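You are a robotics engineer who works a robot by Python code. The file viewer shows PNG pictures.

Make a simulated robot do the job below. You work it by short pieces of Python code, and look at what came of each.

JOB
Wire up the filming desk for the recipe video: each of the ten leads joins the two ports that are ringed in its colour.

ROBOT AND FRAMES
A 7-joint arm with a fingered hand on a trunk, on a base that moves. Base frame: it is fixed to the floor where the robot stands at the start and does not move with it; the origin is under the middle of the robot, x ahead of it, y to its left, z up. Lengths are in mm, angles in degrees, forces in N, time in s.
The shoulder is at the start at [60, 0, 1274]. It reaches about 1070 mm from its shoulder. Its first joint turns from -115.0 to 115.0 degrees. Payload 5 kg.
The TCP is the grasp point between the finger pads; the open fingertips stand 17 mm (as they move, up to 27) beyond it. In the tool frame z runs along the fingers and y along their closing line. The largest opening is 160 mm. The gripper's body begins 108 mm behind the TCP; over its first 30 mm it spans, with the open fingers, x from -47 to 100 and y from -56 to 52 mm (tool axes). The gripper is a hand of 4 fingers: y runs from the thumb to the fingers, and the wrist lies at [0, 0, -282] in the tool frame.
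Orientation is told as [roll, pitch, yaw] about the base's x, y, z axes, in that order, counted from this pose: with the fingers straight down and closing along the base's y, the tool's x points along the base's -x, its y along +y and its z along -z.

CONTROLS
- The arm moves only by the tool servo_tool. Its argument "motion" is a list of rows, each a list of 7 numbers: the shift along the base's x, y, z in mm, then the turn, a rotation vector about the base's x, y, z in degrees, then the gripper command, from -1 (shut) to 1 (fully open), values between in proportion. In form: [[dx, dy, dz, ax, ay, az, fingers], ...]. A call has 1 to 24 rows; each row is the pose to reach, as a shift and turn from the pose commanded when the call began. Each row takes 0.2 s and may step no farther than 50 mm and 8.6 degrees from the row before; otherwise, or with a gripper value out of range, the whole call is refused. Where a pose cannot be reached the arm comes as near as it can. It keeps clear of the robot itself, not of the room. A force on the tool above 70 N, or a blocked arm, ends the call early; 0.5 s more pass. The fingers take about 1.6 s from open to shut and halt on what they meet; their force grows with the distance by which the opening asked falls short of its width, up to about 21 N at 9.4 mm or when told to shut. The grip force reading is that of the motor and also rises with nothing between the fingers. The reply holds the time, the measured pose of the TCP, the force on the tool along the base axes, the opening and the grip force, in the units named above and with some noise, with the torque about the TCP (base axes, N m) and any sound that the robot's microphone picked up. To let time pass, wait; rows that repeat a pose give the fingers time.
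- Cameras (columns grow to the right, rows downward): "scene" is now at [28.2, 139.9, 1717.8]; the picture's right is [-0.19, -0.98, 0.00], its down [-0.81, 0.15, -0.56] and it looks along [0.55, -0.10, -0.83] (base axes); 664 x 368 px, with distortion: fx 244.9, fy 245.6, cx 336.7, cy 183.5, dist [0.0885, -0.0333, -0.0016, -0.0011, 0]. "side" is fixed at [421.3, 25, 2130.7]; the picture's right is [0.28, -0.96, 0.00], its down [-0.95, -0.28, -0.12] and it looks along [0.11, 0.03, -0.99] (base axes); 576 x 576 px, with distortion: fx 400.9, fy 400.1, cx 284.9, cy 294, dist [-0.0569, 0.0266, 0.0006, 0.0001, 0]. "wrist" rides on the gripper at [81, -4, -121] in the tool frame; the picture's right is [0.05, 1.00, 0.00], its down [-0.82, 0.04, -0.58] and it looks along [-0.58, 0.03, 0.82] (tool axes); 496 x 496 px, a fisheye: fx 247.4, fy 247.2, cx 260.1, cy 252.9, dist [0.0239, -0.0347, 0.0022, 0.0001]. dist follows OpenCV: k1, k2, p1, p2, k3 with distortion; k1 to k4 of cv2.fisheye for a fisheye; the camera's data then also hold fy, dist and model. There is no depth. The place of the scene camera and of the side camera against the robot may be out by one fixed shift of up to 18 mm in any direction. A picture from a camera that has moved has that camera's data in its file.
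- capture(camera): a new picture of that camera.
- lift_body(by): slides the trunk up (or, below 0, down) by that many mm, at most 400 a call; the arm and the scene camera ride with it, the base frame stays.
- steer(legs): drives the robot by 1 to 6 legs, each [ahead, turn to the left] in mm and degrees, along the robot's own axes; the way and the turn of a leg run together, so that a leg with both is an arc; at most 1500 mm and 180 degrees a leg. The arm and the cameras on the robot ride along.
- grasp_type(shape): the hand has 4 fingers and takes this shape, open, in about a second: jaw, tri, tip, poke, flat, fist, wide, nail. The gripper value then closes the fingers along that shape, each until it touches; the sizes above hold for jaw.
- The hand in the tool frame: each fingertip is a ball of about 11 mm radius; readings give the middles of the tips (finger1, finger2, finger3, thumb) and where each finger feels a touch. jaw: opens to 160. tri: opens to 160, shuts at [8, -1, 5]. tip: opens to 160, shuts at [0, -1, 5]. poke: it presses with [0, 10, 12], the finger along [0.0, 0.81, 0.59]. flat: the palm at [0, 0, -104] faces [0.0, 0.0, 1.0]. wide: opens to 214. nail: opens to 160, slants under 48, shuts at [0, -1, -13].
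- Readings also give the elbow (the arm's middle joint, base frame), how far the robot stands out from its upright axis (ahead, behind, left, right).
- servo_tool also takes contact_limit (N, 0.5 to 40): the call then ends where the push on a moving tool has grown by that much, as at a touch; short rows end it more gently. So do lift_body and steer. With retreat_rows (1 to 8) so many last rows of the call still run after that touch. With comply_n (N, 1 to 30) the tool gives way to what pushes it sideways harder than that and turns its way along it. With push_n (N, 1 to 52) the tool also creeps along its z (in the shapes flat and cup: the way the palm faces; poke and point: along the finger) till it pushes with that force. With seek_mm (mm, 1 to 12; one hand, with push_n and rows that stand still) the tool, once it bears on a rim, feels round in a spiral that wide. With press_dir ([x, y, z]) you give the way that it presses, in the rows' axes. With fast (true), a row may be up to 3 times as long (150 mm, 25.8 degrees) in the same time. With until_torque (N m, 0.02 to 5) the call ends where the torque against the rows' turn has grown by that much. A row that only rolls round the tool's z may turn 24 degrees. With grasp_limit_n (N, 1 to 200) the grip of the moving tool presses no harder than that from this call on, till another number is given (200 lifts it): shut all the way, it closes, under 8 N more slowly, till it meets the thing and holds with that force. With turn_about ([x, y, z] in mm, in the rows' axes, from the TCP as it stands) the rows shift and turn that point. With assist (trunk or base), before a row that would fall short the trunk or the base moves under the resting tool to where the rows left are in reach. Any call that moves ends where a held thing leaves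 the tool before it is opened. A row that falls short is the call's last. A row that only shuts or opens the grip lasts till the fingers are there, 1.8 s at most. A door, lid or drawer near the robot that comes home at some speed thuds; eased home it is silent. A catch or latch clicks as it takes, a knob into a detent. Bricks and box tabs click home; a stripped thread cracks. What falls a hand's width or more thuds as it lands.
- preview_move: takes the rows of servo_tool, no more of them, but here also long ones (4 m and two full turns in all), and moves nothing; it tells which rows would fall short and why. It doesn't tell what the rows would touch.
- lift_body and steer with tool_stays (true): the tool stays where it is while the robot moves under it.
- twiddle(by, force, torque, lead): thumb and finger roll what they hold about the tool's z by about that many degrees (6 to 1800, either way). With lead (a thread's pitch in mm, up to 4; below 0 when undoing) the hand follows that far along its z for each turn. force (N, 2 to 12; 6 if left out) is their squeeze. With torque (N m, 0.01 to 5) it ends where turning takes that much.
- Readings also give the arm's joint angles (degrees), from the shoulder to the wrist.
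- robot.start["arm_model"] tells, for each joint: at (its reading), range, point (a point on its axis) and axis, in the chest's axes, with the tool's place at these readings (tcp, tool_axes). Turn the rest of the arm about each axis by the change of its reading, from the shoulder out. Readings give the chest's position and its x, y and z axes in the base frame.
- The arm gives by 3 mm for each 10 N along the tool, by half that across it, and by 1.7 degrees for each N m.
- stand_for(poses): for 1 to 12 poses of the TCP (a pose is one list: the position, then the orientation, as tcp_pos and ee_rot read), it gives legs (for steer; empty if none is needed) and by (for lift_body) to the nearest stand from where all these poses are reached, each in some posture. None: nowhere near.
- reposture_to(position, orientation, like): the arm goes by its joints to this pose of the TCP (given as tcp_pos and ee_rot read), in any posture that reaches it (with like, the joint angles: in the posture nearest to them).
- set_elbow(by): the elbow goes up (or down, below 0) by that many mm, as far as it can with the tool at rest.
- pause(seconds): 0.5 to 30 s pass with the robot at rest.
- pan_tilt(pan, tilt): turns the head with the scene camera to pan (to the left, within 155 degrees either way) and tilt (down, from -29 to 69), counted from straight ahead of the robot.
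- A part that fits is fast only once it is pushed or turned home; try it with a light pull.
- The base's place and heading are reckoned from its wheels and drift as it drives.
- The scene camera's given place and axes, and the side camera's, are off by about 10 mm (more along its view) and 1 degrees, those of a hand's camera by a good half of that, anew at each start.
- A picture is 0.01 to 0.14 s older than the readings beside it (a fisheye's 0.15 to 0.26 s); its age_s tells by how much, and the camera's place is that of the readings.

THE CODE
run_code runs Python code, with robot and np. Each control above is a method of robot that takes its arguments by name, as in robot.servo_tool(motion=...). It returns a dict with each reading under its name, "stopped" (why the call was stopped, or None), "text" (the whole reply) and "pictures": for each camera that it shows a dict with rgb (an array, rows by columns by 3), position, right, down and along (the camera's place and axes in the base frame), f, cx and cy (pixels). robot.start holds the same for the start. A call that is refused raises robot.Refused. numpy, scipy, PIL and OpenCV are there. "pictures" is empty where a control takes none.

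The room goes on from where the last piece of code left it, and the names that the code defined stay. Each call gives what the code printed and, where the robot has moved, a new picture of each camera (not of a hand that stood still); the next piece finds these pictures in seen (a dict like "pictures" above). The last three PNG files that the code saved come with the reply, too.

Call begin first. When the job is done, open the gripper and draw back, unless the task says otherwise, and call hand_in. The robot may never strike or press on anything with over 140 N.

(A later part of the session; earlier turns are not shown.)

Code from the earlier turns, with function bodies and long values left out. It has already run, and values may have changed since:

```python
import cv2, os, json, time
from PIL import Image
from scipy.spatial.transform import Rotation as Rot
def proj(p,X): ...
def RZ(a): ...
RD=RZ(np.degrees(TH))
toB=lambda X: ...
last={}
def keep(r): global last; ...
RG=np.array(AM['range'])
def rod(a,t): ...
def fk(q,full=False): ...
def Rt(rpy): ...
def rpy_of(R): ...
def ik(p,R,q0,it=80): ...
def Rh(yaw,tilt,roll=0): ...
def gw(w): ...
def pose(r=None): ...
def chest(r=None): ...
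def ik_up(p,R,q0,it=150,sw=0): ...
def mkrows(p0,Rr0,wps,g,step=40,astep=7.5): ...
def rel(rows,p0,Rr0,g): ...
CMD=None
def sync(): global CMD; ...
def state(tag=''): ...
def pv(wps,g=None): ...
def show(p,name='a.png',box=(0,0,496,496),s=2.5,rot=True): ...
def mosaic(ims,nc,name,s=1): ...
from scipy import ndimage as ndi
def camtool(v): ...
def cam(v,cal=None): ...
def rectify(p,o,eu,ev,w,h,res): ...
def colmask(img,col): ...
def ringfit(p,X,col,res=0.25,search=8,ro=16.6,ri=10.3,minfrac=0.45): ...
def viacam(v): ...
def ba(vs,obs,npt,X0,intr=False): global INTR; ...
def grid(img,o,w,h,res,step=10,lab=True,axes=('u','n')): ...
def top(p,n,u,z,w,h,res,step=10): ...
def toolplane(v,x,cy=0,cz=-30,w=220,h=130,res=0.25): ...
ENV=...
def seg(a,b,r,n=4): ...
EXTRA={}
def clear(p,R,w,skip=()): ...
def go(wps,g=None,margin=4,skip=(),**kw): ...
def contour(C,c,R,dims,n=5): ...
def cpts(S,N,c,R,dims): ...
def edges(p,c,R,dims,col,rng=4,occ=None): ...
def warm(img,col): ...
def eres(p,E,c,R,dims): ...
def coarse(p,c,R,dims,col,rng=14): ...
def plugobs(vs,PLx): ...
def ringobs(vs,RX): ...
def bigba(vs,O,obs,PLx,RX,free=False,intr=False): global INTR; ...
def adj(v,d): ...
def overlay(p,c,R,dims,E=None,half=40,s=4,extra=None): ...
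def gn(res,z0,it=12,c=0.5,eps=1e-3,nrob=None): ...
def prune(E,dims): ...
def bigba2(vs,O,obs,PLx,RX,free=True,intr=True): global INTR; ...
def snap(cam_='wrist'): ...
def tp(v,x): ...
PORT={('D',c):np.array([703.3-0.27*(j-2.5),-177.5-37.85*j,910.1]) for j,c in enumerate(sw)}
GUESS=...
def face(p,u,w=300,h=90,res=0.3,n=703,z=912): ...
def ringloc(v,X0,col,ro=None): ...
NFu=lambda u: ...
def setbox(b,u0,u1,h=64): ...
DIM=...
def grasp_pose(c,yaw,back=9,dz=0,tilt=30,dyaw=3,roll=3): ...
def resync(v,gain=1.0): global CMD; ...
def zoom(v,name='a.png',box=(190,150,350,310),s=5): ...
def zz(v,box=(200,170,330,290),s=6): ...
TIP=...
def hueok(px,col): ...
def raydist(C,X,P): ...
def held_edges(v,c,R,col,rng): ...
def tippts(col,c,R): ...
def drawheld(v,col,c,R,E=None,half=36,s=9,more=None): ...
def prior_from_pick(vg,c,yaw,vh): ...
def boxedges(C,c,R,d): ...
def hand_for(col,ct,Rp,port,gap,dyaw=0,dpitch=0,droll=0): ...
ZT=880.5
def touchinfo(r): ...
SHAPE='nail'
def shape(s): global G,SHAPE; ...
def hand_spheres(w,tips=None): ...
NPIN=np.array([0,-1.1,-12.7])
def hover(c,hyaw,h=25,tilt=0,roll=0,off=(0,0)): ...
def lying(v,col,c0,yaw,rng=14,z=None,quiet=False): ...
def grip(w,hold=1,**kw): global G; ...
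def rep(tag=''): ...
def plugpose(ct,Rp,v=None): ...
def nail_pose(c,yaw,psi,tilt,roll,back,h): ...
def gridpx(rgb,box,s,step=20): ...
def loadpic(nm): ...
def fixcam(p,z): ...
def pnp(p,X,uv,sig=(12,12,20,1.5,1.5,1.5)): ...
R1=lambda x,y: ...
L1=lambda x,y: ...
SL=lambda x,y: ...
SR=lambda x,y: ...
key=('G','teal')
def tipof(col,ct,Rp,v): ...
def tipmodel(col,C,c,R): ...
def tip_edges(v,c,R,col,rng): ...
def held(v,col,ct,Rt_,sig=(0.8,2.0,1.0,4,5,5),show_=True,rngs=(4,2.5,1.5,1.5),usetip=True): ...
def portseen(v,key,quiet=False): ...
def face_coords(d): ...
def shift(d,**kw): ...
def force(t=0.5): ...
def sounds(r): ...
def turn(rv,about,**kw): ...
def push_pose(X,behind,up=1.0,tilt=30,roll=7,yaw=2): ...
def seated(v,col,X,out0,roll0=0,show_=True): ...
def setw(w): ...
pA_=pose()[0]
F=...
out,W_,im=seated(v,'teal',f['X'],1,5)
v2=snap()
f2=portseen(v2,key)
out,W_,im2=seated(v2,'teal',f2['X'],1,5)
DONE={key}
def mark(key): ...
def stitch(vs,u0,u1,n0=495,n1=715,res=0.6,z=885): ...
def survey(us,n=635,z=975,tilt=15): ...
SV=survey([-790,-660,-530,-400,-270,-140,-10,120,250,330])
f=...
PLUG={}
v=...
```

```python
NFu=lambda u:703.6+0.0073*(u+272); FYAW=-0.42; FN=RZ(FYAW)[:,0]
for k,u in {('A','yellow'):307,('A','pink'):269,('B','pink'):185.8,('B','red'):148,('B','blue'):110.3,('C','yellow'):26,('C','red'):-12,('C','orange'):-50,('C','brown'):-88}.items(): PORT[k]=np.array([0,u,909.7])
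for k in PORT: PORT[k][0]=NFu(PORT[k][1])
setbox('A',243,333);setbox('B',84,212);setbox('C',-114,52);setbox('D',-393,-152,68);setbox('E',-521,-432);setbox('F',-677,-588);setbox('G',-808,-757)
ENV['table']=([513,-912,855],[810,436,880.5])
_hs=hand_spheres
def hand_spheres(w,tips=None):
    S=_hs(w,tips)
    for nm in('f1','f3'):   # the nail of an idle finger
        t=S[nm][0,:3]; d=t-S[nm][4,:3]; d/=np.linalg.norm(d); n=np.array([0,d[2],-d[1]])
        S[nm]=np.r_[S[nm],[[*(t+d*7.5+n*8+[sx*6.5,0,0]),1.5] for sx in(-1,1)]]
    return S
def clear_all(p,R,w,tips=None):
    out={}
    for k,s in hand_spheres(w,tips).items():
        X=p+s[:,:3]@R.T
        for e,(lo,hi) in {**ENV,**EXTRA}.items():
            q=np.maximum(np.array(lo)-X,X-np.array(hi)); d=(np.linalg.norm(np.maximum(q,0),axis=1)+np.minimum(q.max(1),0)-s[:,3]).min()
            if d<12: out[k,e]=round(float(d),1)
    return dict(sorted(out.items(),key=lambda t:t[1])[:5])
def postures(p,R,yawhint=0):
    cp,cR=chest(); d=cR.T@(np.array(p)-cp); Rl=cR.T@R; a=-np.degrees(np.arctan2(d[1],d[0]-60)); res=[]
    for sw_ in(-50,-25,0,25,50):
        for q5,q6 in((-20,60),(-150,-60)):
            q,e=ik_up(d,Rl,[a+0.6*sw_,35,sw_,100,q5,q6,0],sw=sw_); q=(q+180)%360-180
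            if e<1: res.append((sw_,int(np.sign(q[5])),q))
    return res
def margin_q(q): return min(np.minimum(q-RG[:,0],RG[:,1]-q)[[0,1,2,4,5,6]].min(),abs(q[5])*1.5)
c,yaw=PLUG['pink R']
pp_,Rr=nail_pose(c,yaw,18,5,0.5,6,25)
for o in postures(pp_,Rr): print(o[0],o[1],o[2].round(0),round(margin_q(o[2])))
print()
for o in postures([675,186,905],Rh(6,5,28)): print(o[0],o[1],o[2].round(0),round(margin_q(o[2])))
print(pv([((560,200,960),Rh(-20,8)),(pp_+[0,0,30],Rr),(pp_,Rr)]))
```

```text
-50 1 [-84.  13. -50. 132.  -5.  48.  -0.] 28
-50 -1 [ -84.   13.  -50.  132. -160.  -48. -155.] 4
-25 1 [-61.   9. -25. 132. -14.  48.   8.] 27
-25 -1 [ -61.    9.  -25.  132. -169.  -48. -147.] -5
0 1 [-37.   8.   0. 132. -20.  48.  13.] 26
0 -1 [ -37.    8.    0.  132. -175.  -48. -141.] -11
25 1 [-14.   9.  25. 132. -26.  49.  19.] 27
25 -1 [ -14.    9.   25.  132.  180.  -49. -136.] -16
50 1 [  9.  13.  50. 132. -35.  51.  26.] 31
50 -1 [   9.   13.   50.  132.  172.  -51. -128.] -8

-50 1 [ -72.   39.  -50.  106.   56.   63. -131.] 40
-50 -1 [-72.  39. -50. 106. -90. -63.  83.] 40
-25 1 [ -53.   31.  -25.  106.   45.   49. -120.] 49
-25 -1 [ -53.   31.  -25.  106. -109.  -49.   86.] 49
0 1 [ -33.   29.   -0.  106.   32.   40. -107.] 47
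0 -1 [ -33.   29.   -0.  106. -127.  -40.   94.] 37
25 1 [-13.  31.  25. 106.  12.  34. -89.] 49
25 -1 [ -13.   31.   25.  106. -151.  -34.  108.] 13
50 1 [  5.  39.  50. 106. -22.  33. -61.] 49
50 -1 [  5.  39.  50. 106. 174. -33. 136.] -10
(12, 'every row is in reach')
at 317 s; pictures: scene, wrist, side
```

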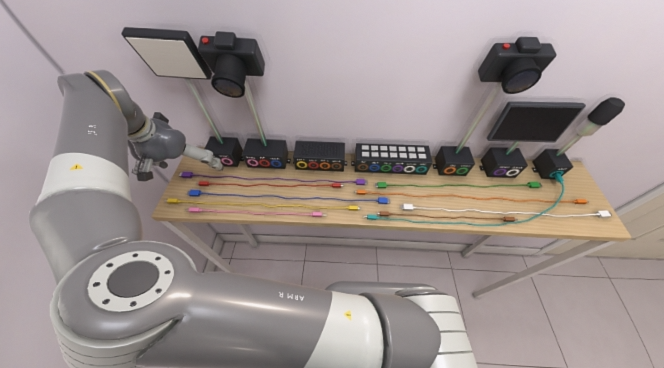

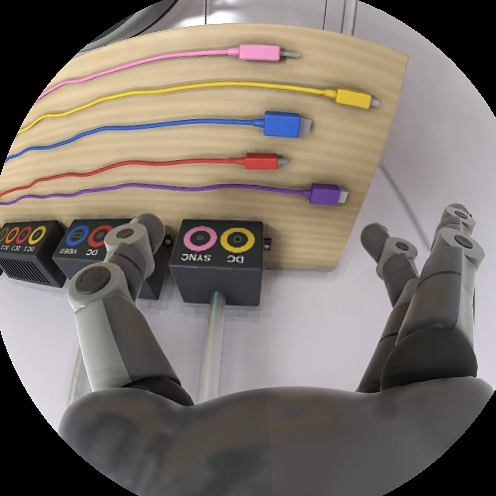

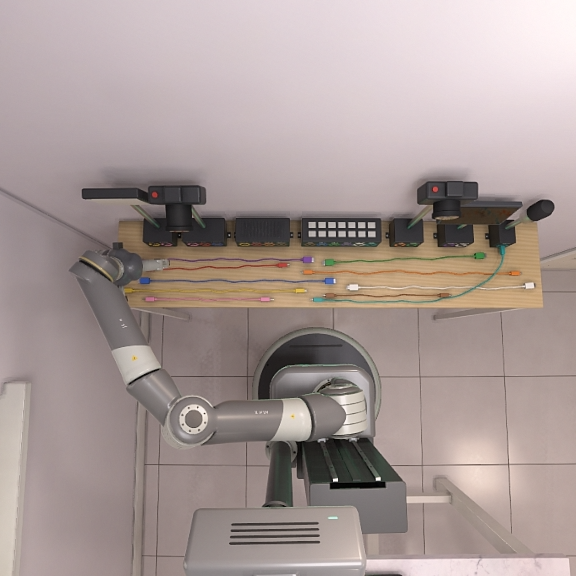

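```python
def repost(p,R,branch,sw_=0):
    o=[o for o in postures(p,R) if o[1]==branch]; o=min(o,key=lambda o:abs(o[0]-sw_)+ (0 if margin_q(o[2])>5 else 100))
    r=keep(robot.reposture_to(position=[float(x) for x in toB(p)],orientation=[float(x) for x in rpy_of(RD@R)],like=[float(x) for x in o[2]])); sounds(r)
    keep(robot.pause(seconds=0.5)); sync(); state('repost')
resync(SV[-1])
go([((520,200,1020),Rh(0,0)),((470,120,1030),Rh(0,0))],g=gw(40)); state()
repost(np.array([470,120,1030.]),Rh(0,0),1)
```

```text
p [ 471.1  119.3 1030.6] rpy [ 0.  -0.2  0. ] F [0.2 0.5 0.2] w 41.2 f 0.0 q [ -96    6  -42  114 -156  -72  162]
repost p [ 469.4  121.5 1030.1] rpy [-0.2 -0.2  0. ] F [-0.1  0.   0. ] w 38.6 f 0.0 q [-59   5  -3 114 -20  72 -53]
at 329 s; pictures: scene, wrist, side
```

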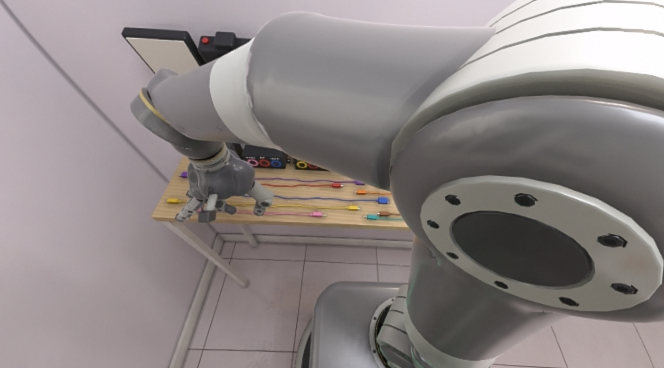

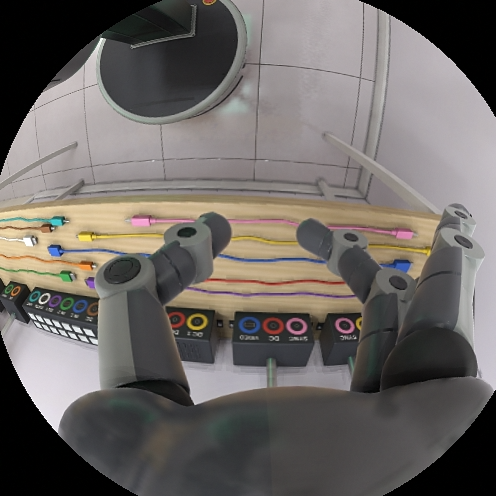

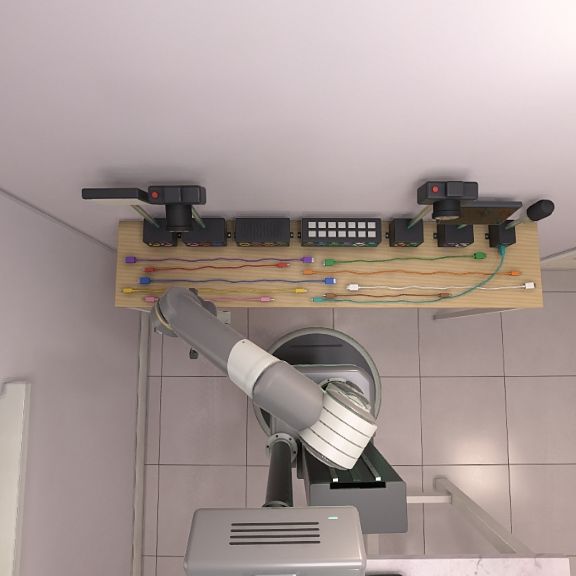

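```python
H={}
def travel(p,R,zs=965,g=None,**kw):
    "rise, cross, come down"
    p=np.array(p,float); p0,Rr0=CMD; wp=[]
    if np.linalg.norm((p-p0)[:2])>40 or np.degrees(Rot.from_matrix(R@Rr0.T).magnitude())>25:
        if p0[2]<zs-5: wp.append((np.r_[min(p0[0],640),p0[1],zs],Rr0))
        y0,y1=rpy_of(Rr0)[2],rpy_of(R)[2]; y0=(y0+120)%360-120; y1=(y1+120)%360-120
        if abs(y1-y0)>40: wp.append((np.r_[min(550,p[0]),(p0[1]+p[1])/2,max(zs,p[2])],Rh((y0+y1)/2,5)))
        if p[2]<zs-5: wp.append((np.r_[min(p[0],640),p[1],zs],R))
    return go(wp+[(p,R)],g=g,**kw)
def pick_hover(name,psi=12,tilt=8,roll=1.5,back=7,flip=False):
    col=name.split()[0]; c,yaw=PLUG[name]
    if SHAPE!='nail': shape('nail')
    P=lambda h:nail_pose(c,yaw,psi+(180 if flip else 0),tilt,roll,back,h)
    travel(*P(24),g=gw(44),margin=1); setw(44); v=snap(); resync(v,0.8)
    c,yaw,ov=lying(v,col,c,yaw); PLUG[name]=(c,yaw); H.update(name=name,col=col,psi=psi,tilt=tilt,roll=roll,back=back,flip=flip); state('hover')
    return v,ov
def pick_do(extra=9,lift=26,limit=200,press=3):
    name,col=H['name'],H['col']; c,yaw=PLUG[name]
    P=lambda h:nail_pose(c,yaw,H['psi']+(180 if H['flip'] else 0),H['tilt'],H['roll'],H['back'],h)
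    w=DIM[col][1]+extra+abs(H['psi'])*0.15
    go([P(12)],g=gw(w),margin=None); setw(w); v=snap(); resync(v,0.6)
    r=go([P(5),P(-5)],step=1.5,margin=None,contact_limit=3,quiet=True); touchinfo(r); v0=snap(); m=v0['tcp']+v0['R']@NPIN; print('down: pinch height',round(m[2]-ZT,1),'off',(RZ(yaw).T@(m-c)).round(1))
    grip(0,grasp_limit_n=5,push_n=press); sync(); v1=snap(); w1=last['grip_width']
    r=go([(CMD[0]+[0,0,lift],CMD[1])],step=5,margin=None,check=False); grip(0,hold=2,grasp_limit_n=limit); v2=snap(); resync(v2,0.7); rep('lifted')
    if last['grip_width']<3: print('EMPTY'); return [zz(x,(205,195,315,295),4) for x in (v0,v1,v2)]
    y2=yaw+0.4*H['psi']; ct,Rp=prior_from_pick(v1,np.r_[c[:2],ZT+6.3],y2,v2)
    ct,Rp,im=held(v2,col,ct,Rp,sig=(1.5,2,1.2,5,6,8),rngs=(5,4,2.5,1.5,1.5)); H.update(ct=ct,Rp=Rp,v=v2)
    print('skew',round(-np.degrees(np.arcsin(Rp[1,0])),1))
    return [cv2.resize(zz(x,(210,195,310,295),4),(648,648)) for x in (v0,)]+[im]
v,ov=pick_hover('pink R',psi=13,tilt=10,roll=2)
ims=pick_do(); mosaic(ims,len(ims),'a.png')
```

```text
pink lying at [536.9 -36.3 886.4] yaw -90.7 cover 0.77 n 47 med 0.49
hover p [539.8 -30.2 902.4] rpy [  2.3  -9.5 -77.2] F [-0.2 -0.3  0.2] w 42.4 f 0.0 q [-53  10 -12 131 -24  50  23]
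down: pinch height 12.0 off [-5.8 -1.4  6.2]
lifted p [538.6 -33.1 906.4] rpy [  2.1 -10.  -77.7] F [-0.2  0.2 -0.2] w 6.3 f 20.7 q [-52  10 -12 131 -25  51  24]
   tips [[31.0, 94.8, 4.0], [0.1, 12.9, -12.2], [-30.8, 94.4, 3.7], [-0.8, -16.4, -14.3]]
   f2 at [1.7, 5.2, -9.3] rel [ 1.6 -7.7  2.9] world [542.6 -28.8 915.4]
   th at [-1.0, -6.9, -10.0] rel [-0.2  9.5  4.3] world [531.3 -34.  916.2]
pink held: d [ 0.9  0.7  0.1 -1.7  0.9  4. ] n 46 13 med 0.17 rpy [ -2.4   0.7 -81.5] pinch [-7.5 -0.6  7.5]
skew 4.2
at 344 s; pictures: scene, wrist, side, a.png
```

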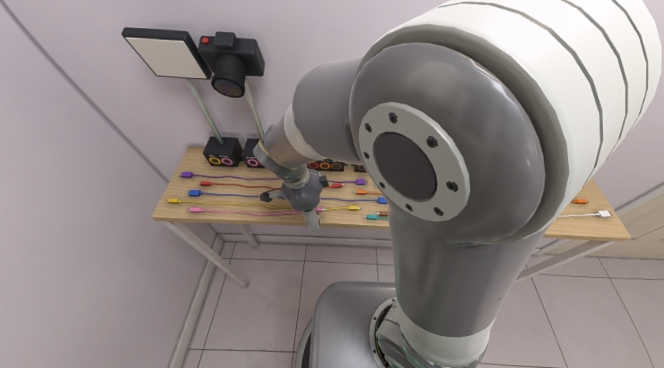

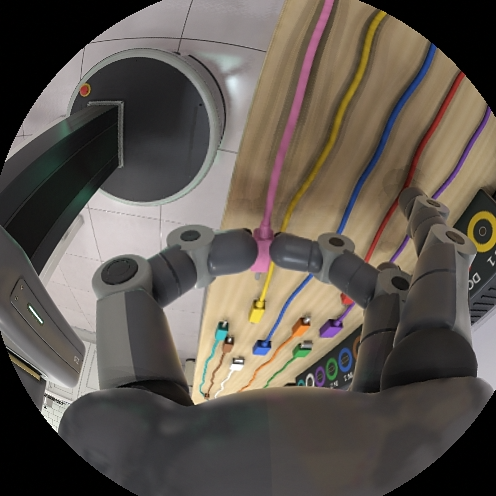

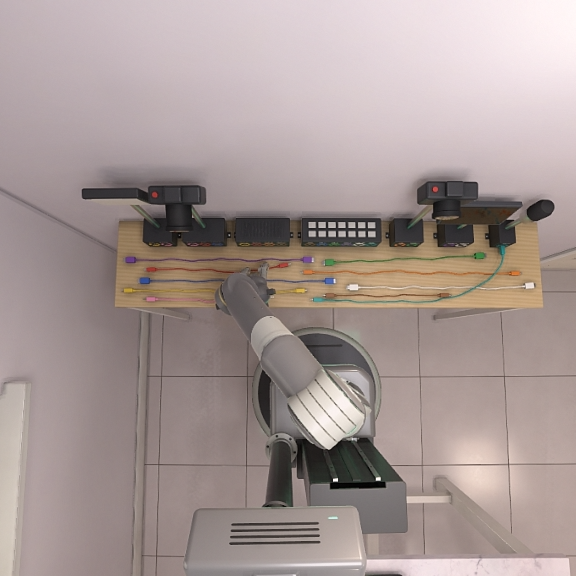

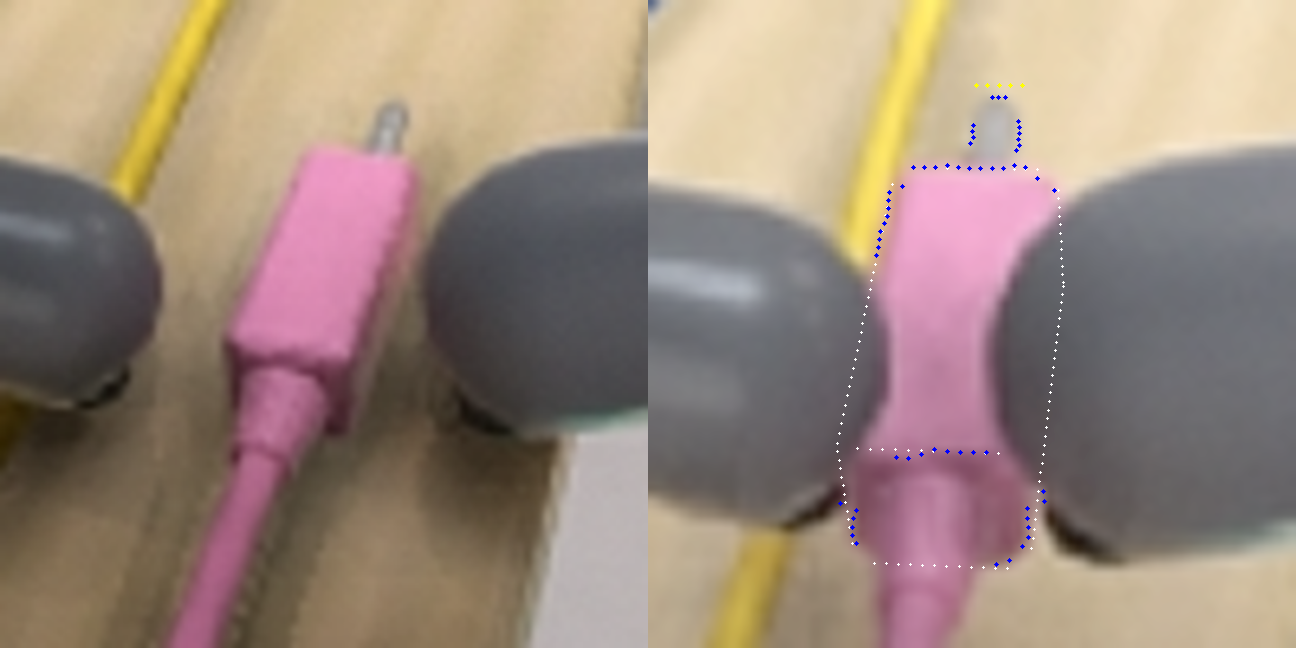

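```python
DIM['pink']=DIM['teal']=[28,11.2,11.2]; TIP['pink']=TIP['teal']=(13.5,3.5,3.5)
def options(key,depth,yaws=(0,3,6),rolls=(15,25,32),pitch=0):
    for dr in rolls:
        for dy in yaws:
            p,R=hand_for(H['col'],H['ct'],H['Rp'],PORT[key],-depth,dyaw=dy,droll=dr,dpitch=pitch); print('roll',dr,'yaw',dy,rpy_of(R).round(0),clear_all(p,R,last['grip_width']))
key=('B','pink'); options(key,6,yaws=(0,4),rolls=(20,30,38))
grip(0,hold=2,grasp_limit_n=9); rep()
```

```text
roll 20 yaw 0 [ 25. -11.  -1.] {('f3', 'A'): -6.8, ('wrist', 'lens1'): -4.5}
roll 20 yaw 4 [ 25. -11.   3.] {('wrist', 'lens1'): -4.8, ('f3', 'A'): -0.6, ('th', 'B'): 11.3}
roll 30 yaw 0 [ 35. -11.  -3.] {('f3', 'A'): 6.1, ('th', 'table'): 7.2}
roll 30 yaw 4 [ 35. -11.   1.] {('th', 'table'): 7.2, ('f3', 'A'): 8.1, ('th', 'B'): 11.4}
roll 38 yaw 0 [ 43. -11.  -5.] {('th', 'table'): 1.8}
roll 38 yaw 4 [ 43. -11.  -1.] {('th', 'table'): 1.8, ('th', 'B'): 11.5}
 p [538.6 -33.1 906.4] rpy [  2.1 -10.  -77.7] F [-0.2  0.1 -0.1] w 6.4 f 9.2 q [-52  10 -12 131 -25  51  24]
   tips [[30.5, 93.2, 5.8], [0.1, 12.9, -12.2], [-30.8, 94.0, 4.8], [-0.6, -17.3, -13.8]]
   f2 at [0.4, 4.7, -11.1] rel [ 0.3 -8.2  1.1] world [542.3 -29.9 917.4]
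   th at [0.7, -7.0, -10.9] rel [ 1.3 10.3  2.9] world [530.8 -32.2 916.8]
at 345 s; pictures: scene, wrist, side
```

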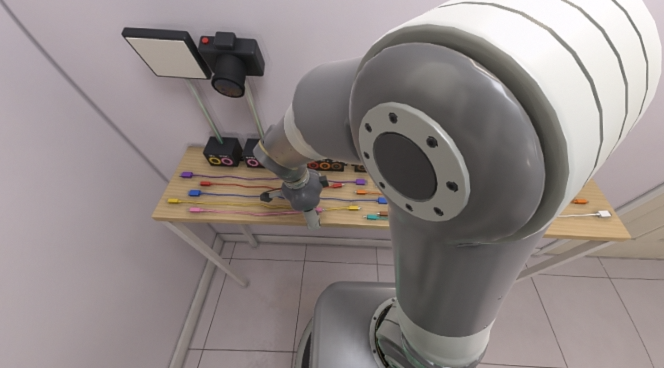

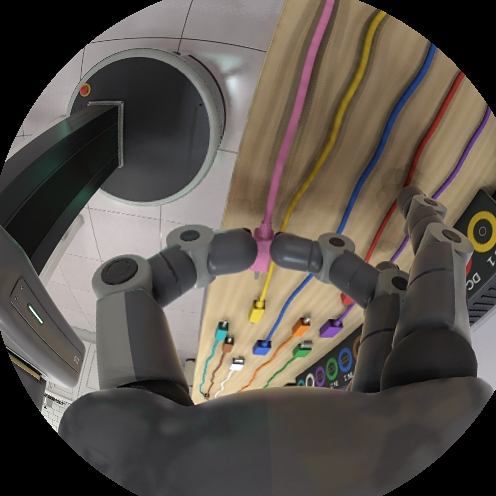

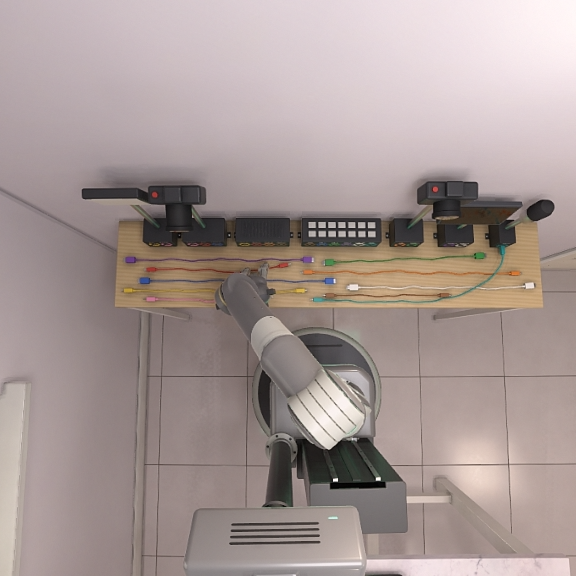

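```python
def measure(key,v=None,quiet=False,sig=(0.6,1.5,0.8,3,4,4),fit=True):
    v=v or snap(); col=H['col']; im=None
    if fit: H['ct'],H['Rp'],im=held(v,col,H['ct'],H['Rp'],sig=sig,show_=not quiet)
    f=ringloc(v,PORT[key],key[1]); X=None
    if f:
        wt=0.45 if f['n']>50 else 0.25; X=f['X']+wt*(f['Xr']-f['X']) if np.linalg.norm(f['Xr']-f['X'])<4 else f['X']
        if not quiet: print('ring',f['X'].round(1),'Xr',f['Xr'].round(1),'n',f['n'])
        H['X']=X
    else: print('ring not seen'); X=H.get('X',PORT[key])
    H['v']=v; e=face_coords(tipof(col,H['ct'],H['Rp'],v)-X)
    if not quiet: print('tip-port',e.round(1))
    return v,X,e,im
def carry(key,mid,ang,gap=15,step=14,margin=2,skip=()):
    H['ang']=ang; H['X']=PORT[key].copy()
    p,R=hand_for(H['col'],H['ct'],H['Rp'],PORT[key],gap,**ang)
    r=go(mid+[(p+[-10,0,8],R),(p,R)],step=step,astep=4.5,margin=margin,skip=skip); state('pre')
    if last['finger_force']<1: raise RuntimeError('lost the plug')
    v,X,e,im=measure(key); resync(v,0.7); return im
im=carry(key,[(np.array([565,-25,935.]),Rh(-68,10,5)),(np.array([605,80,935.]),Rh(-35,10,18)),(np.array([628,165,925.]),Rh(-5,10,32))],dict(droll=30,dyaw=1))
mosaic([im],1,'a.png')
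```

```text
pre p [659.8 190.  906. ] rpy [ 34.6 -11.   -2.3] F [ 0.4 -0.5  0.7] w 6.5 f 8.8 q [ -1  30  40 118  17  11 -79]
pink held: d [ 0.1 -0.2  0.1  0.4 -0.2  0.1] n 23 2 med 0.2 rpy [30.   0.   0.3] pinch [-7.7 -0.8  7.1]
ring [706.9 186.2 910.3] Xr [707.2 186.3 910.2] n 70
tip-port [-14.3  -0.2  -0.2]
at 351 s; pictures: scene, wrist, side, a.png
```

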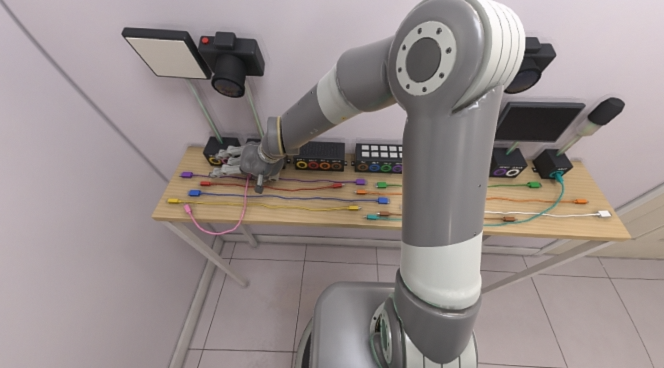

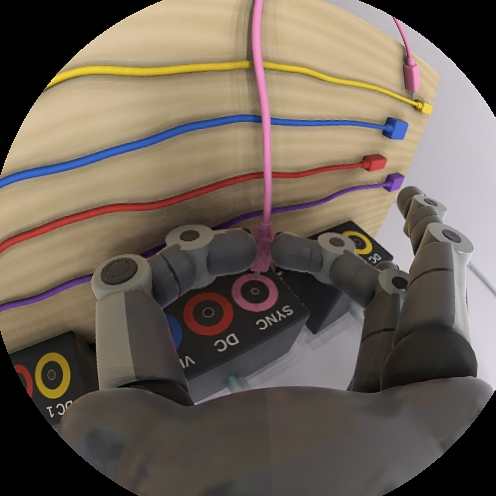

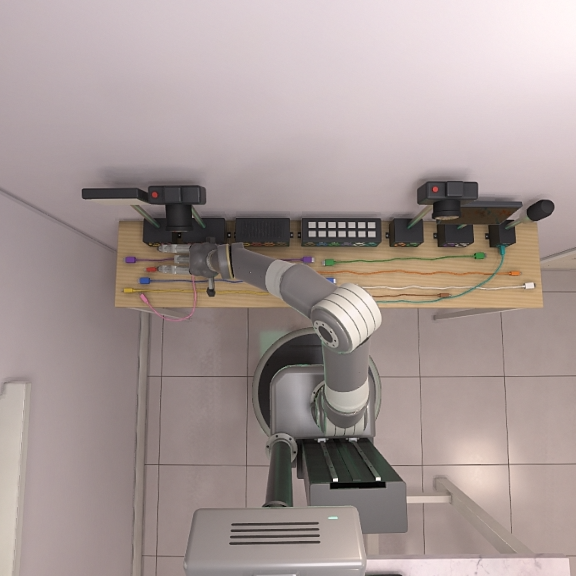

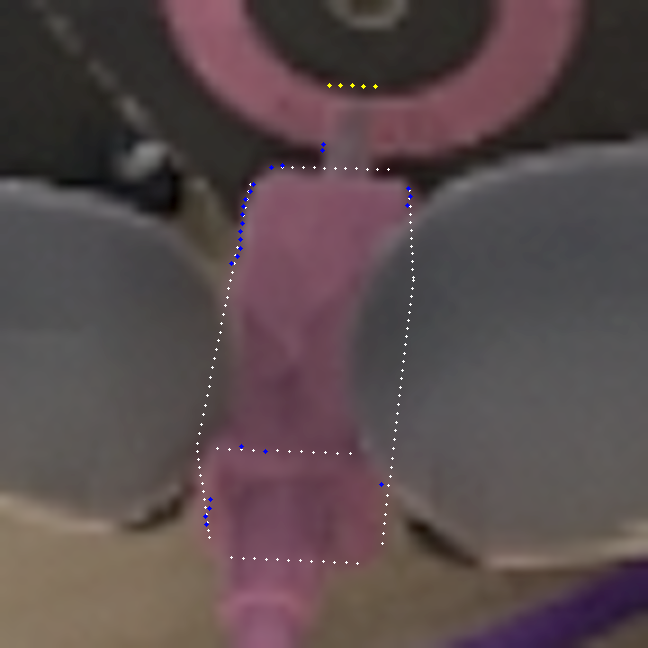

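```python
def held_edges(v,c,R,col,rng):
    d=DIM[col]; C=v['position']; B=boxedges(C,c,R,d); S,N,Dn,kind=B[:,:3],B[:,3:6],B[:,6:9],B[:,9]; X=cpts(S,N,c,R,d); ok=np.ones(len(X),bool)
    for t,r_ in zip(v['tips'][[1,3]],(11.3,13.0)): ok&=raydist(C,X,v['tcp']+v['R']@t)>r_
    for s in np.arange(0,26,1.5): ok&=raydist(C,X,c+R@[-d[0]/2-s,0,0])>(4.0 if s<8 else 3.0)
    S,N,Dn,kind,X=S[ok],N[ok],Dn[ok],kind[ok],X[ok]
    uv=proj(v,X); nv=proj(v,X+0.5*Dn@R.T)-uv; nv/=np.linalg.norm(nv,axis=1)[:,None]
    F=v['rgb'].astype(np.float32); s=np.arange(-rng-2,rng+2.01,0.25); keepi=[];off=[]
    for k in range(len(uv)):
        P=uv[k]+nv[k]*s[:,None]; pr=np.stack([ndi.map_coordinates(F[...,ch],[P[:,1],P[:,0]],order=1) for ch in range(3)],1)
        q=(pr+5)**0.8*0.25; g=np.r_[0,0,np.linalg.norm(q[4:]-q[:-4],axis=1),0,0]; g=ndi.gaussian_filter1d(g,1.2); hk=hueok(pr,col); lum=pr.sum(1); best=None
        for i in range(8,len(s)-8):
            if g[i]>=g[i-1] and g[i]>g[i+1] and g[i]>0.7 and hk[i-6]:
                sc_=g[i]*np.exp(-(s[i]/(rng+1))**2)
                if kind[k]:
                    if not hk[i+6]: continue
                elif hk[i+5] and lum[i+4]>lum[i-4]: continue
                if best is None or sc_>best[0]: best=(sc_,s[i]+0.25*0.5*(g[i-1]-g[i+1])/(g[i-1]-2*g[i]+g[i+1]-1e-9))
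        if best: keepi.append(k);off.append(best[1])
    k=np.array(keepi,int); return dict(S=S[k],N=N[k],uv=uv[k]+nv[k]*np.array(off).reshape(-1,1),nv=nv[k],all=uv)
def lineup(key,gap=2.5):
    v,X,e,im0=measure(key); resync(v,0.5)
    p,R=hand_for(H['col'],H['ct'],H['Rp'],X,gap,**H['ang']); go([(p,R)],step=5,astep=2,margin=None,check=False)
    v,X,e,im=measure(key); 
    if np.hypot(e[1],e[2])>0.45:
        shift([0,-e[1],-e[2]]); v,X,e,im=measure(key)
    H['e']=e; return [im0,im]
def feed(key,depth,fmax=4.5,stepmm=1.2):
    e=H['e']; F0=force(); p0=pose()[0]; log=[]; adv=0
    for k in range(22):
        r=shift([stepmm,0,0]); sounds(r); adv+=stepmm; F=force()-F0; d=e[0]+adv+0.4*F[0]
        t=''.join(n for n,x in zip('123T',last.get('touch') or [None]*4) if x is not None)
        log.append(f'{d:.1f}:({F[0]:.1f},{F[1]:.1f},{F[2]:.1f}){"" if t=="2T" else t}')
        if F[0]<-fmax or d>=depth or r['stopped'] or np.hypot(F[1],F[2])>7: break
    print(' '.join(log)); H['F0']=F0
    v,X,e,im=measure(key); H['e']=e; return im
ims=lineup(key); ims.append(feed(key,7)); rep()
mosaic(ims,3,'a.png',0.85)
```

```text
pink held: d [-0.1 -0.1 -0.1  0.9  0.7  0.3] n 37 1 med 0.26 rpy [30.9  0.5  0.9] pinch [-7.6 -0.7  7.2]
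ring [706.9 186.1 910.3] Xr [707.2 186.2 910.2] n 70
tip-port [-14.5   0.2  -0.6]
pink held: d [-0.   0.   0.   0.7  0.4  0.1] n 38 0 med 0.29 rpy [30.6  0.3  0.8] pinch [-7.6 -0.7  7.2]
ring [706.9 186.  909.5] Xr [707.4 186.2 909.2] n 51
tip-port [-2.8  1.1 -0.1]
pink held: d [-0.1 -0.1  0.   0.6 -0.2 -0. ] n 44 0 med 0.28 rpy [31.3  0.1  0.6] pinch [-7.5 -0.6  7.2]
ring [706.9 186.8 910.2] Xr [707.6 187.1 909.8] n 49
tip-port [-2.4  0.4  0.6]
-1.3:(-0.3,0.5,0.2) -0.0:(0.1,0.1,0.3) 0.9:(-0.5,0.2,0.0) 2.1:(-0.7,-0.2,-0.0) 2.8:(-1.8,0.0,0.5) 3.7:(-2.7,0.0,0.6) 4.6:(-3.5,-0.3,0.5) 5.9:(-3.1,-0.4,0.5) 7.0:(-3.3,-0.1,0.9)
pink held: d [-0.2  0.2 -0.1 -0.3  0.7  0.3] n 47 0 med 0.27 rpy [30.9  0.6  1.2] pinch [-7.3 -0.8  7.3]
ring not seen
tip-port [ 6.3 -0.5  0.1]
 p [680.5 188.3 906.2] rpy [ 33.7 -11.5  -2.6] F [-4.2 -0.4  0.1] w 6.6 f 9.7 q [ -4  30  36 115  15  13 -79]
   tips [[30.5, 93.2, 5.8], [0.1, 12.9, -12.2], [-30.8, 94.0, 4.8], [-0.6, -17.3, -13.8]]
   f2 at [1.0, 5.1, -9.7] rel [ 0.9 -7.8  2.5] world [677.3 187.3 916.7]
   th at [-0.5, -7.0, -11.4] rel [ 0.1 10.3  2.4] world [679.3 176.2 911.8]
at 364 s; pictures: scene, wrist, side, a.png
```

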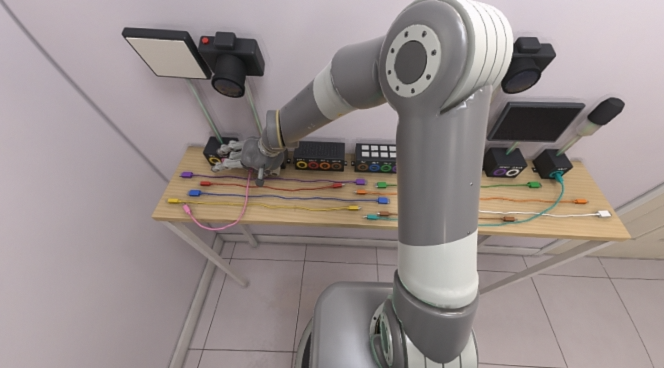

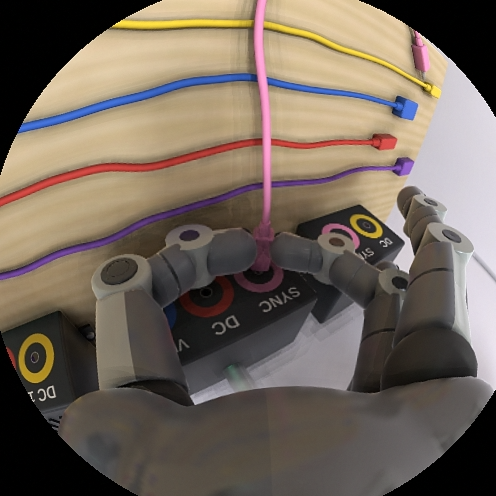

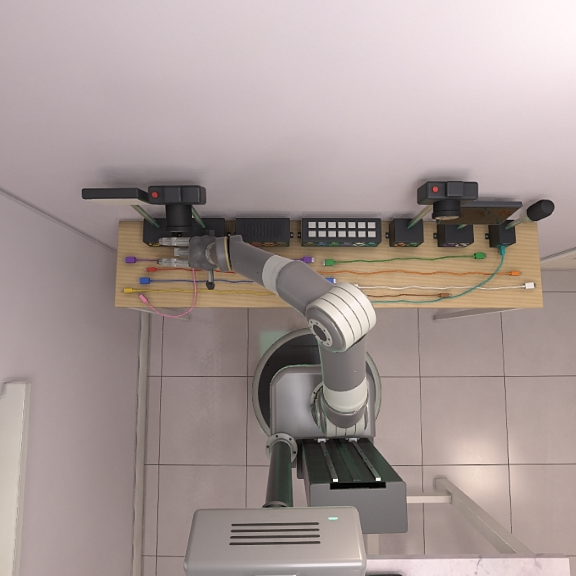

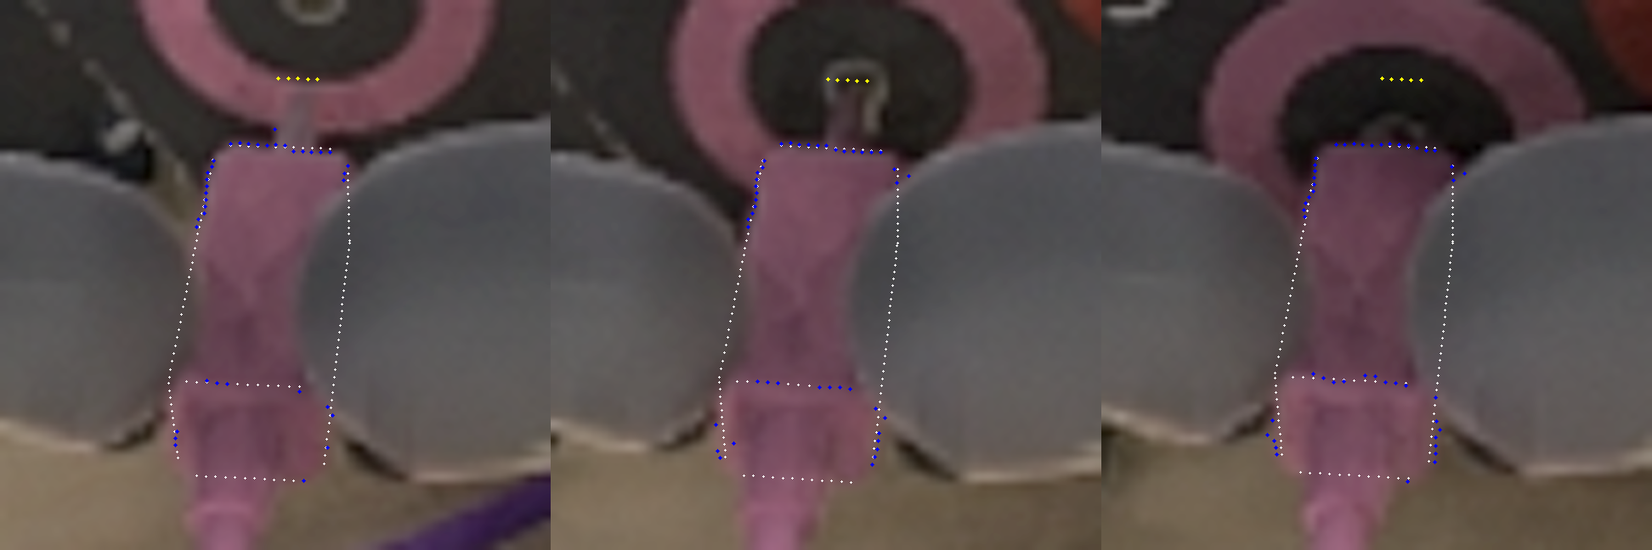

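```python
def drive(F0,fmax=18,n=22,stepmm=1.3,after=9):
    p0=pose()[0]; log=[]; snapd=False; k0=None
    for k in range(n):
        r=shift([stepmm,0,0]); hs='heard' in r['text']; ht=[l for l in r['text'].split('\n') if 'heard' in l]; F=force()-F0; hs|='heard' in last['text']
        t=''.join(n_ for n_,x in zip('123T',last.get('touch') or [None]*4) if x is not None)
        log.append(f'{face_coords(pose()[0]-p0)[0]:.1f}:({F[0]:.1f},{F[1]:.1f},{F[2]:.1f}){"" if t=="2T" else t}{ht if hs else ""}')
        if hs: snapd=True; k0=k
        if r['stopped'] or F[0]<-fmax or (snapd and k>k0+1 and F[0]<-after-4) or np.hypot(F[1],F[2])>9 or last['finger_force']<1: break
    print(' '.join(log)); return snapd
def ease(F0,pull=2.5):
    "take the push off, then pull lightly"
    F=force()-F0; shift([min(0,F[0])*0.55,0,0],step=3); p0=pose()[0]; log=[]
    for k in range(7):
        F=force()-F0; log.append(f'{face_coords(pose()[0]-p0)[0]:.1f}:{F[0]:.1f}')
        if F[0]>pull: break
        shift([-1,0,0])
    print('pull',' '.join(log)); shift([1.2,0,0])
grip(0,hold=1,grasp_limit_n=200)
ok=drive(H['F0']); rep()
v,X,e,im=measure(key); mosaic([im],1,'a.png',0.85)
```

```text
heard: snap
0.1:(-4.3,-0.8,-0.4) 1.5:(-6.1,-1.1,-0.1) 3.6:(-7.7,-1.5,-0.2) 3.3:(-9.3,-1.9,-0.8) 3.6:(-10.6,-1.8,-0.5) 6.1:(-8.6,-1.2,-0.9)['heard: snap'] 6.9:(-8.4,-1.6,0.2) 7.0:(-11.2,-1.6,0.9) 7.1:(-13.0,-1.7,-0.3)
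 p [687.7 188.9 907.2] rpy [ 33.7 -11.3  -2.7] F [-13.   -1.7  -0.6] w 6.0 f 21.1 q [ -5  31  35 113  16  15 -80]
   tips [[30.2, 93.6, 3.4], [-0.2, 11.9, -13.2], [-30.0, 95.1, 4.3], [0.3, -15.1, -13.8]]
   f2 at [2.0, 4.7, -7.8] rel [ 2.2 -7.2  5.4] world [684.  188.6 915.7]
   th at [-2.3, -7.8, -7.8] rel [-2.6  7.3  6. ] world [689.1 178.  909.8]
pink held: d [-0.3  0.3 -0.3 -0.5  0.7  1.4] n 35 0 med 0.16 rpy [30.4  0.7  2.7] pinch [-7.5 -0.6  8. ]
ring not seen
tip-port [12.6  0.3  0.2]
at 373 s; pictures: scene, wrist, side, a.png
```

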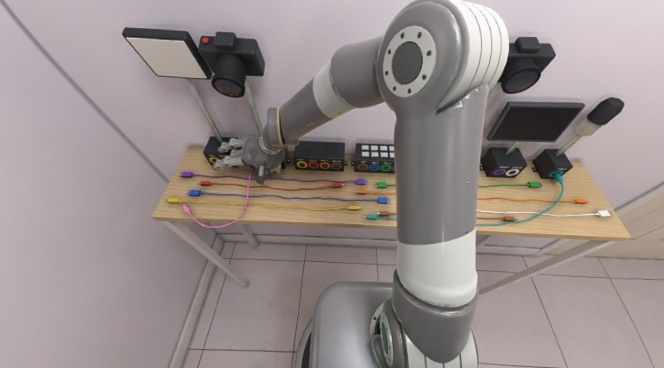

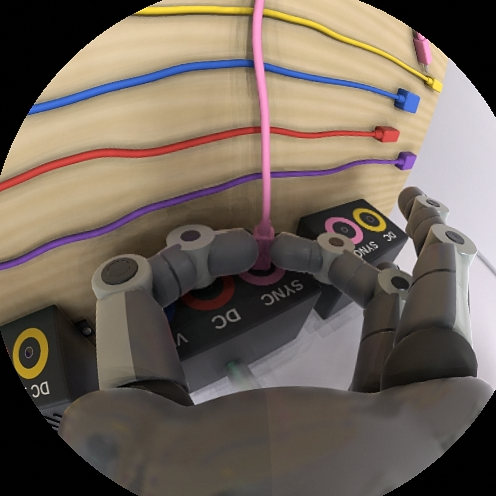

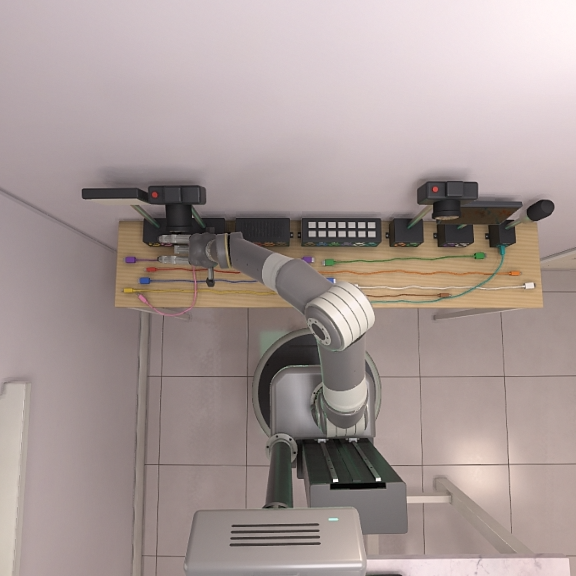

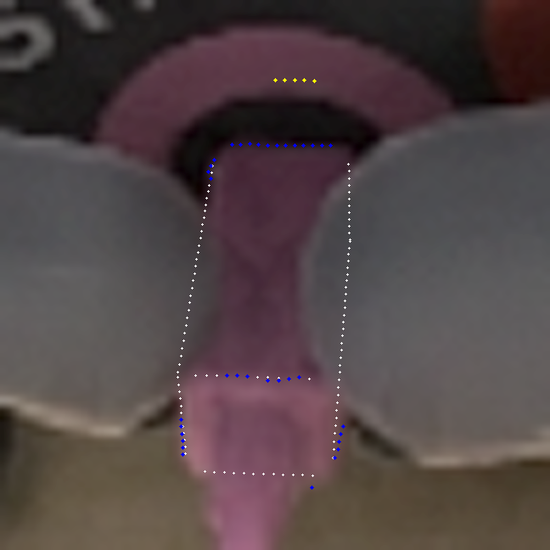

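```python
def letgo(key,w=None,out=(-12,0,22)):
    w=w or DIM[key[1]][1]+7
    grip(w,hold=1); sounds(last); shift([-3,0,8] ,step=4); shift(list(out),step=8); v=snap(); resync(v,0.8); state('off')
def inspect(key,out0=0,roll0=0,pos=None,R=None,w=70):
    X0=PORT[key]; p=np.array(pos if pos is not None else [X0[0]-62,X0[1]-4,945.]); R=Rh(6,18,8) if R is None else R
    go([(p,R)],g=gw(w),margin=1); setw(w); v=snap(); resync(v,0.7); f=ringloc(v,X0,key[1]); X=X0 if f is None else f['X']+0.4*(f['Xr']-f['X'])
    out,W_,im=seated(v,key[1],X,out0,roll0); H.update(X=X,out=out,W=W_); return im
ease(H['F0']); letgo(key)
im=inspect(key,0,30); mark(key); mosaic([im],1,'a.png',0.85)
```

```text
pull -0.1:2.3 -0.3:4.0
off p [672.4 189.1 937.8] rpy [ 33.6 -11.4  -2.5] F [-0.3  0.3 -0.3] w 18.2 f 0.0 q [ -4  26  36 115  16  17 -79]
pink stands off 0.0 roll,pitch,yaw [36.7 -1.2 -0.1] dy,dz [0. 0.] n 109
at 384 s; pictures: scene, wrist, side, a.png
```

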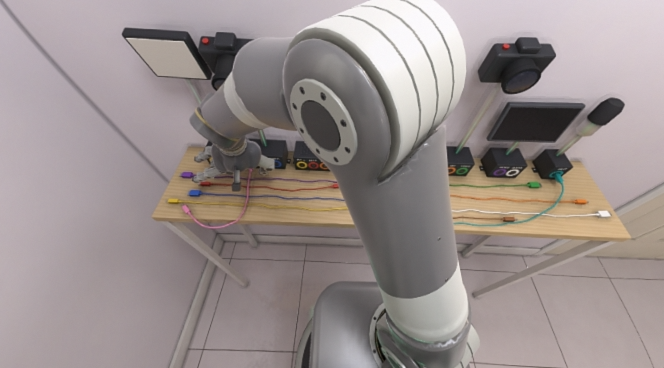

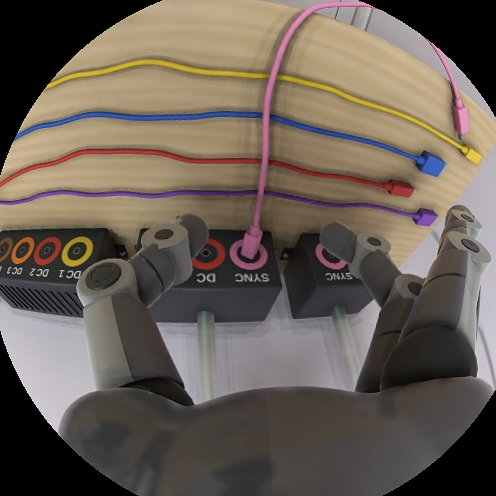

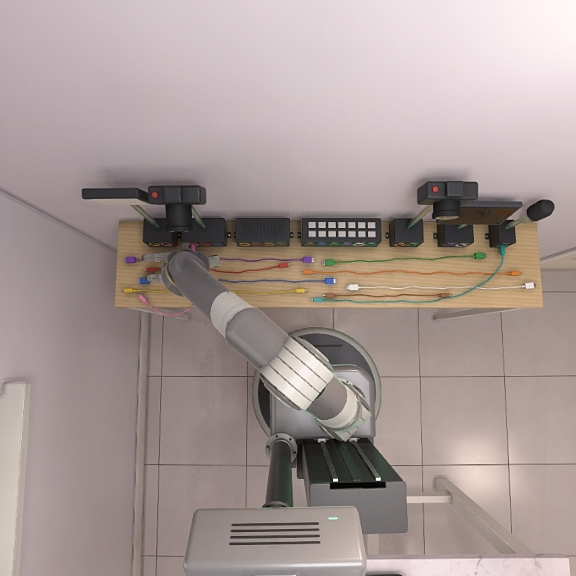

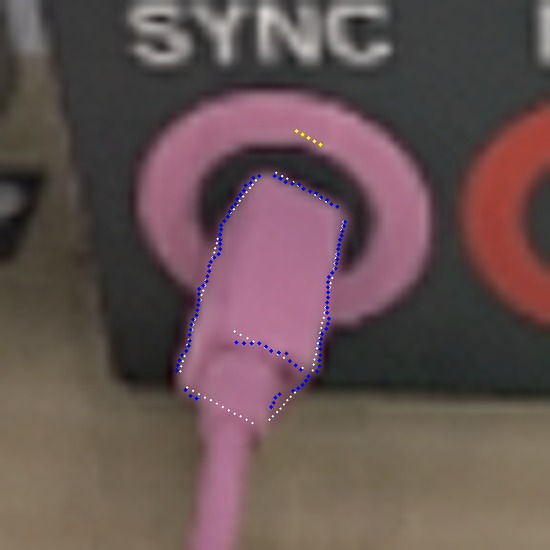

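```python
def press_pose(c,hyaw,h,roll=1.5,tilt=0):
    R=Rh(hyaw,tilt,roll); m=np.array([c[0],c[1],ZT+11.5+11+h]); return m-R@np.array([0,-1.5,-12.7]),R
def press_on(name,hyaw=None,w=0.5):
    col=name.split()[0]; c,yaw=PLUG[name]
    if SHAPE!='nail': shape('nail')
    hy=((yaw-90+90)%180-90) if hyaw is None else hyaw
    p,R=press_pose(c,hy,26,tilt=5); travel(p-RZ(hy)[:,0]*6,R,g=gw(46),margin=1); setw(46); v=snap(); resync(v,0.8)
    c,yaw,ov=lying(v,col,c,yaw); PLUG[name]=(c,yaw); hy=hy+((yaw-90-hy+90)%180-90) if hyaw is None else hyaw
    go([press_pose(c,hy,10)],g=gw(w),margin=1); grip(w,hold=1,grasp_limit_n=2); v=snap(); resync(v,0.6)
    r=go([press_pose(c,hy,4),press_pose(c,hy,-6)],step=1.5,margin=None,contact_limit=2.5,quiet=True); state('pressed'); touchinfo(last); H['hy']=hy
    return ov
def slide(path,step=8):
    "path: (n,u,hand yaw) for the point between the pads, at the present height"
    m0=CMD[0]+CMD[1]@np.array([0,-1.5,-12.7]); wp=[]
    for n,u,hy in path:
        R=Rh(hy,0,1.5); wp.append((np.array([n,u,m0[2]])-R@np.array([0,-1.5,-12.7]),R))
    r=go(wp,step=step,astep=4,margin=1,skip=('table',),contact_limit=8); state('slid'); return r
ov=press_on('red L'); shift([0,0,-0.8]); print(force())
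c=PLUG['red L'][0]; slide([(c[0]-2,c[1]-25,H['hy'])]); print(force()); v=snap()
mosaic([cv2.resize(ov,(480,480)),zz(v,(200,190,320,310),4)],2,'a.png')
```

```text
red lying at [632.5 323.  886.4] yaw 91.0 cover 0.82 n 47 med 0.16
pressed p [633.5 324.5 890.5] rpy [ 1.6 -0.3  0.9] F [0.8 0.5 1.3] w 0.1 f 1.9 q [-48  49   9  67 -27  74 -54]
[-0.11  0.44  1.15]
slid p [630.6 300.1 890.1] rpy [1.4 0.3 0.8] F [ 0.4  0.2 -0.1] w 0.1 f 2.3 q [-47  46   9  73 -26  71 -53]
[ 0.04 -0.05  0.54]
at 395 s; pictures: scene, wrist, side, a.png
```

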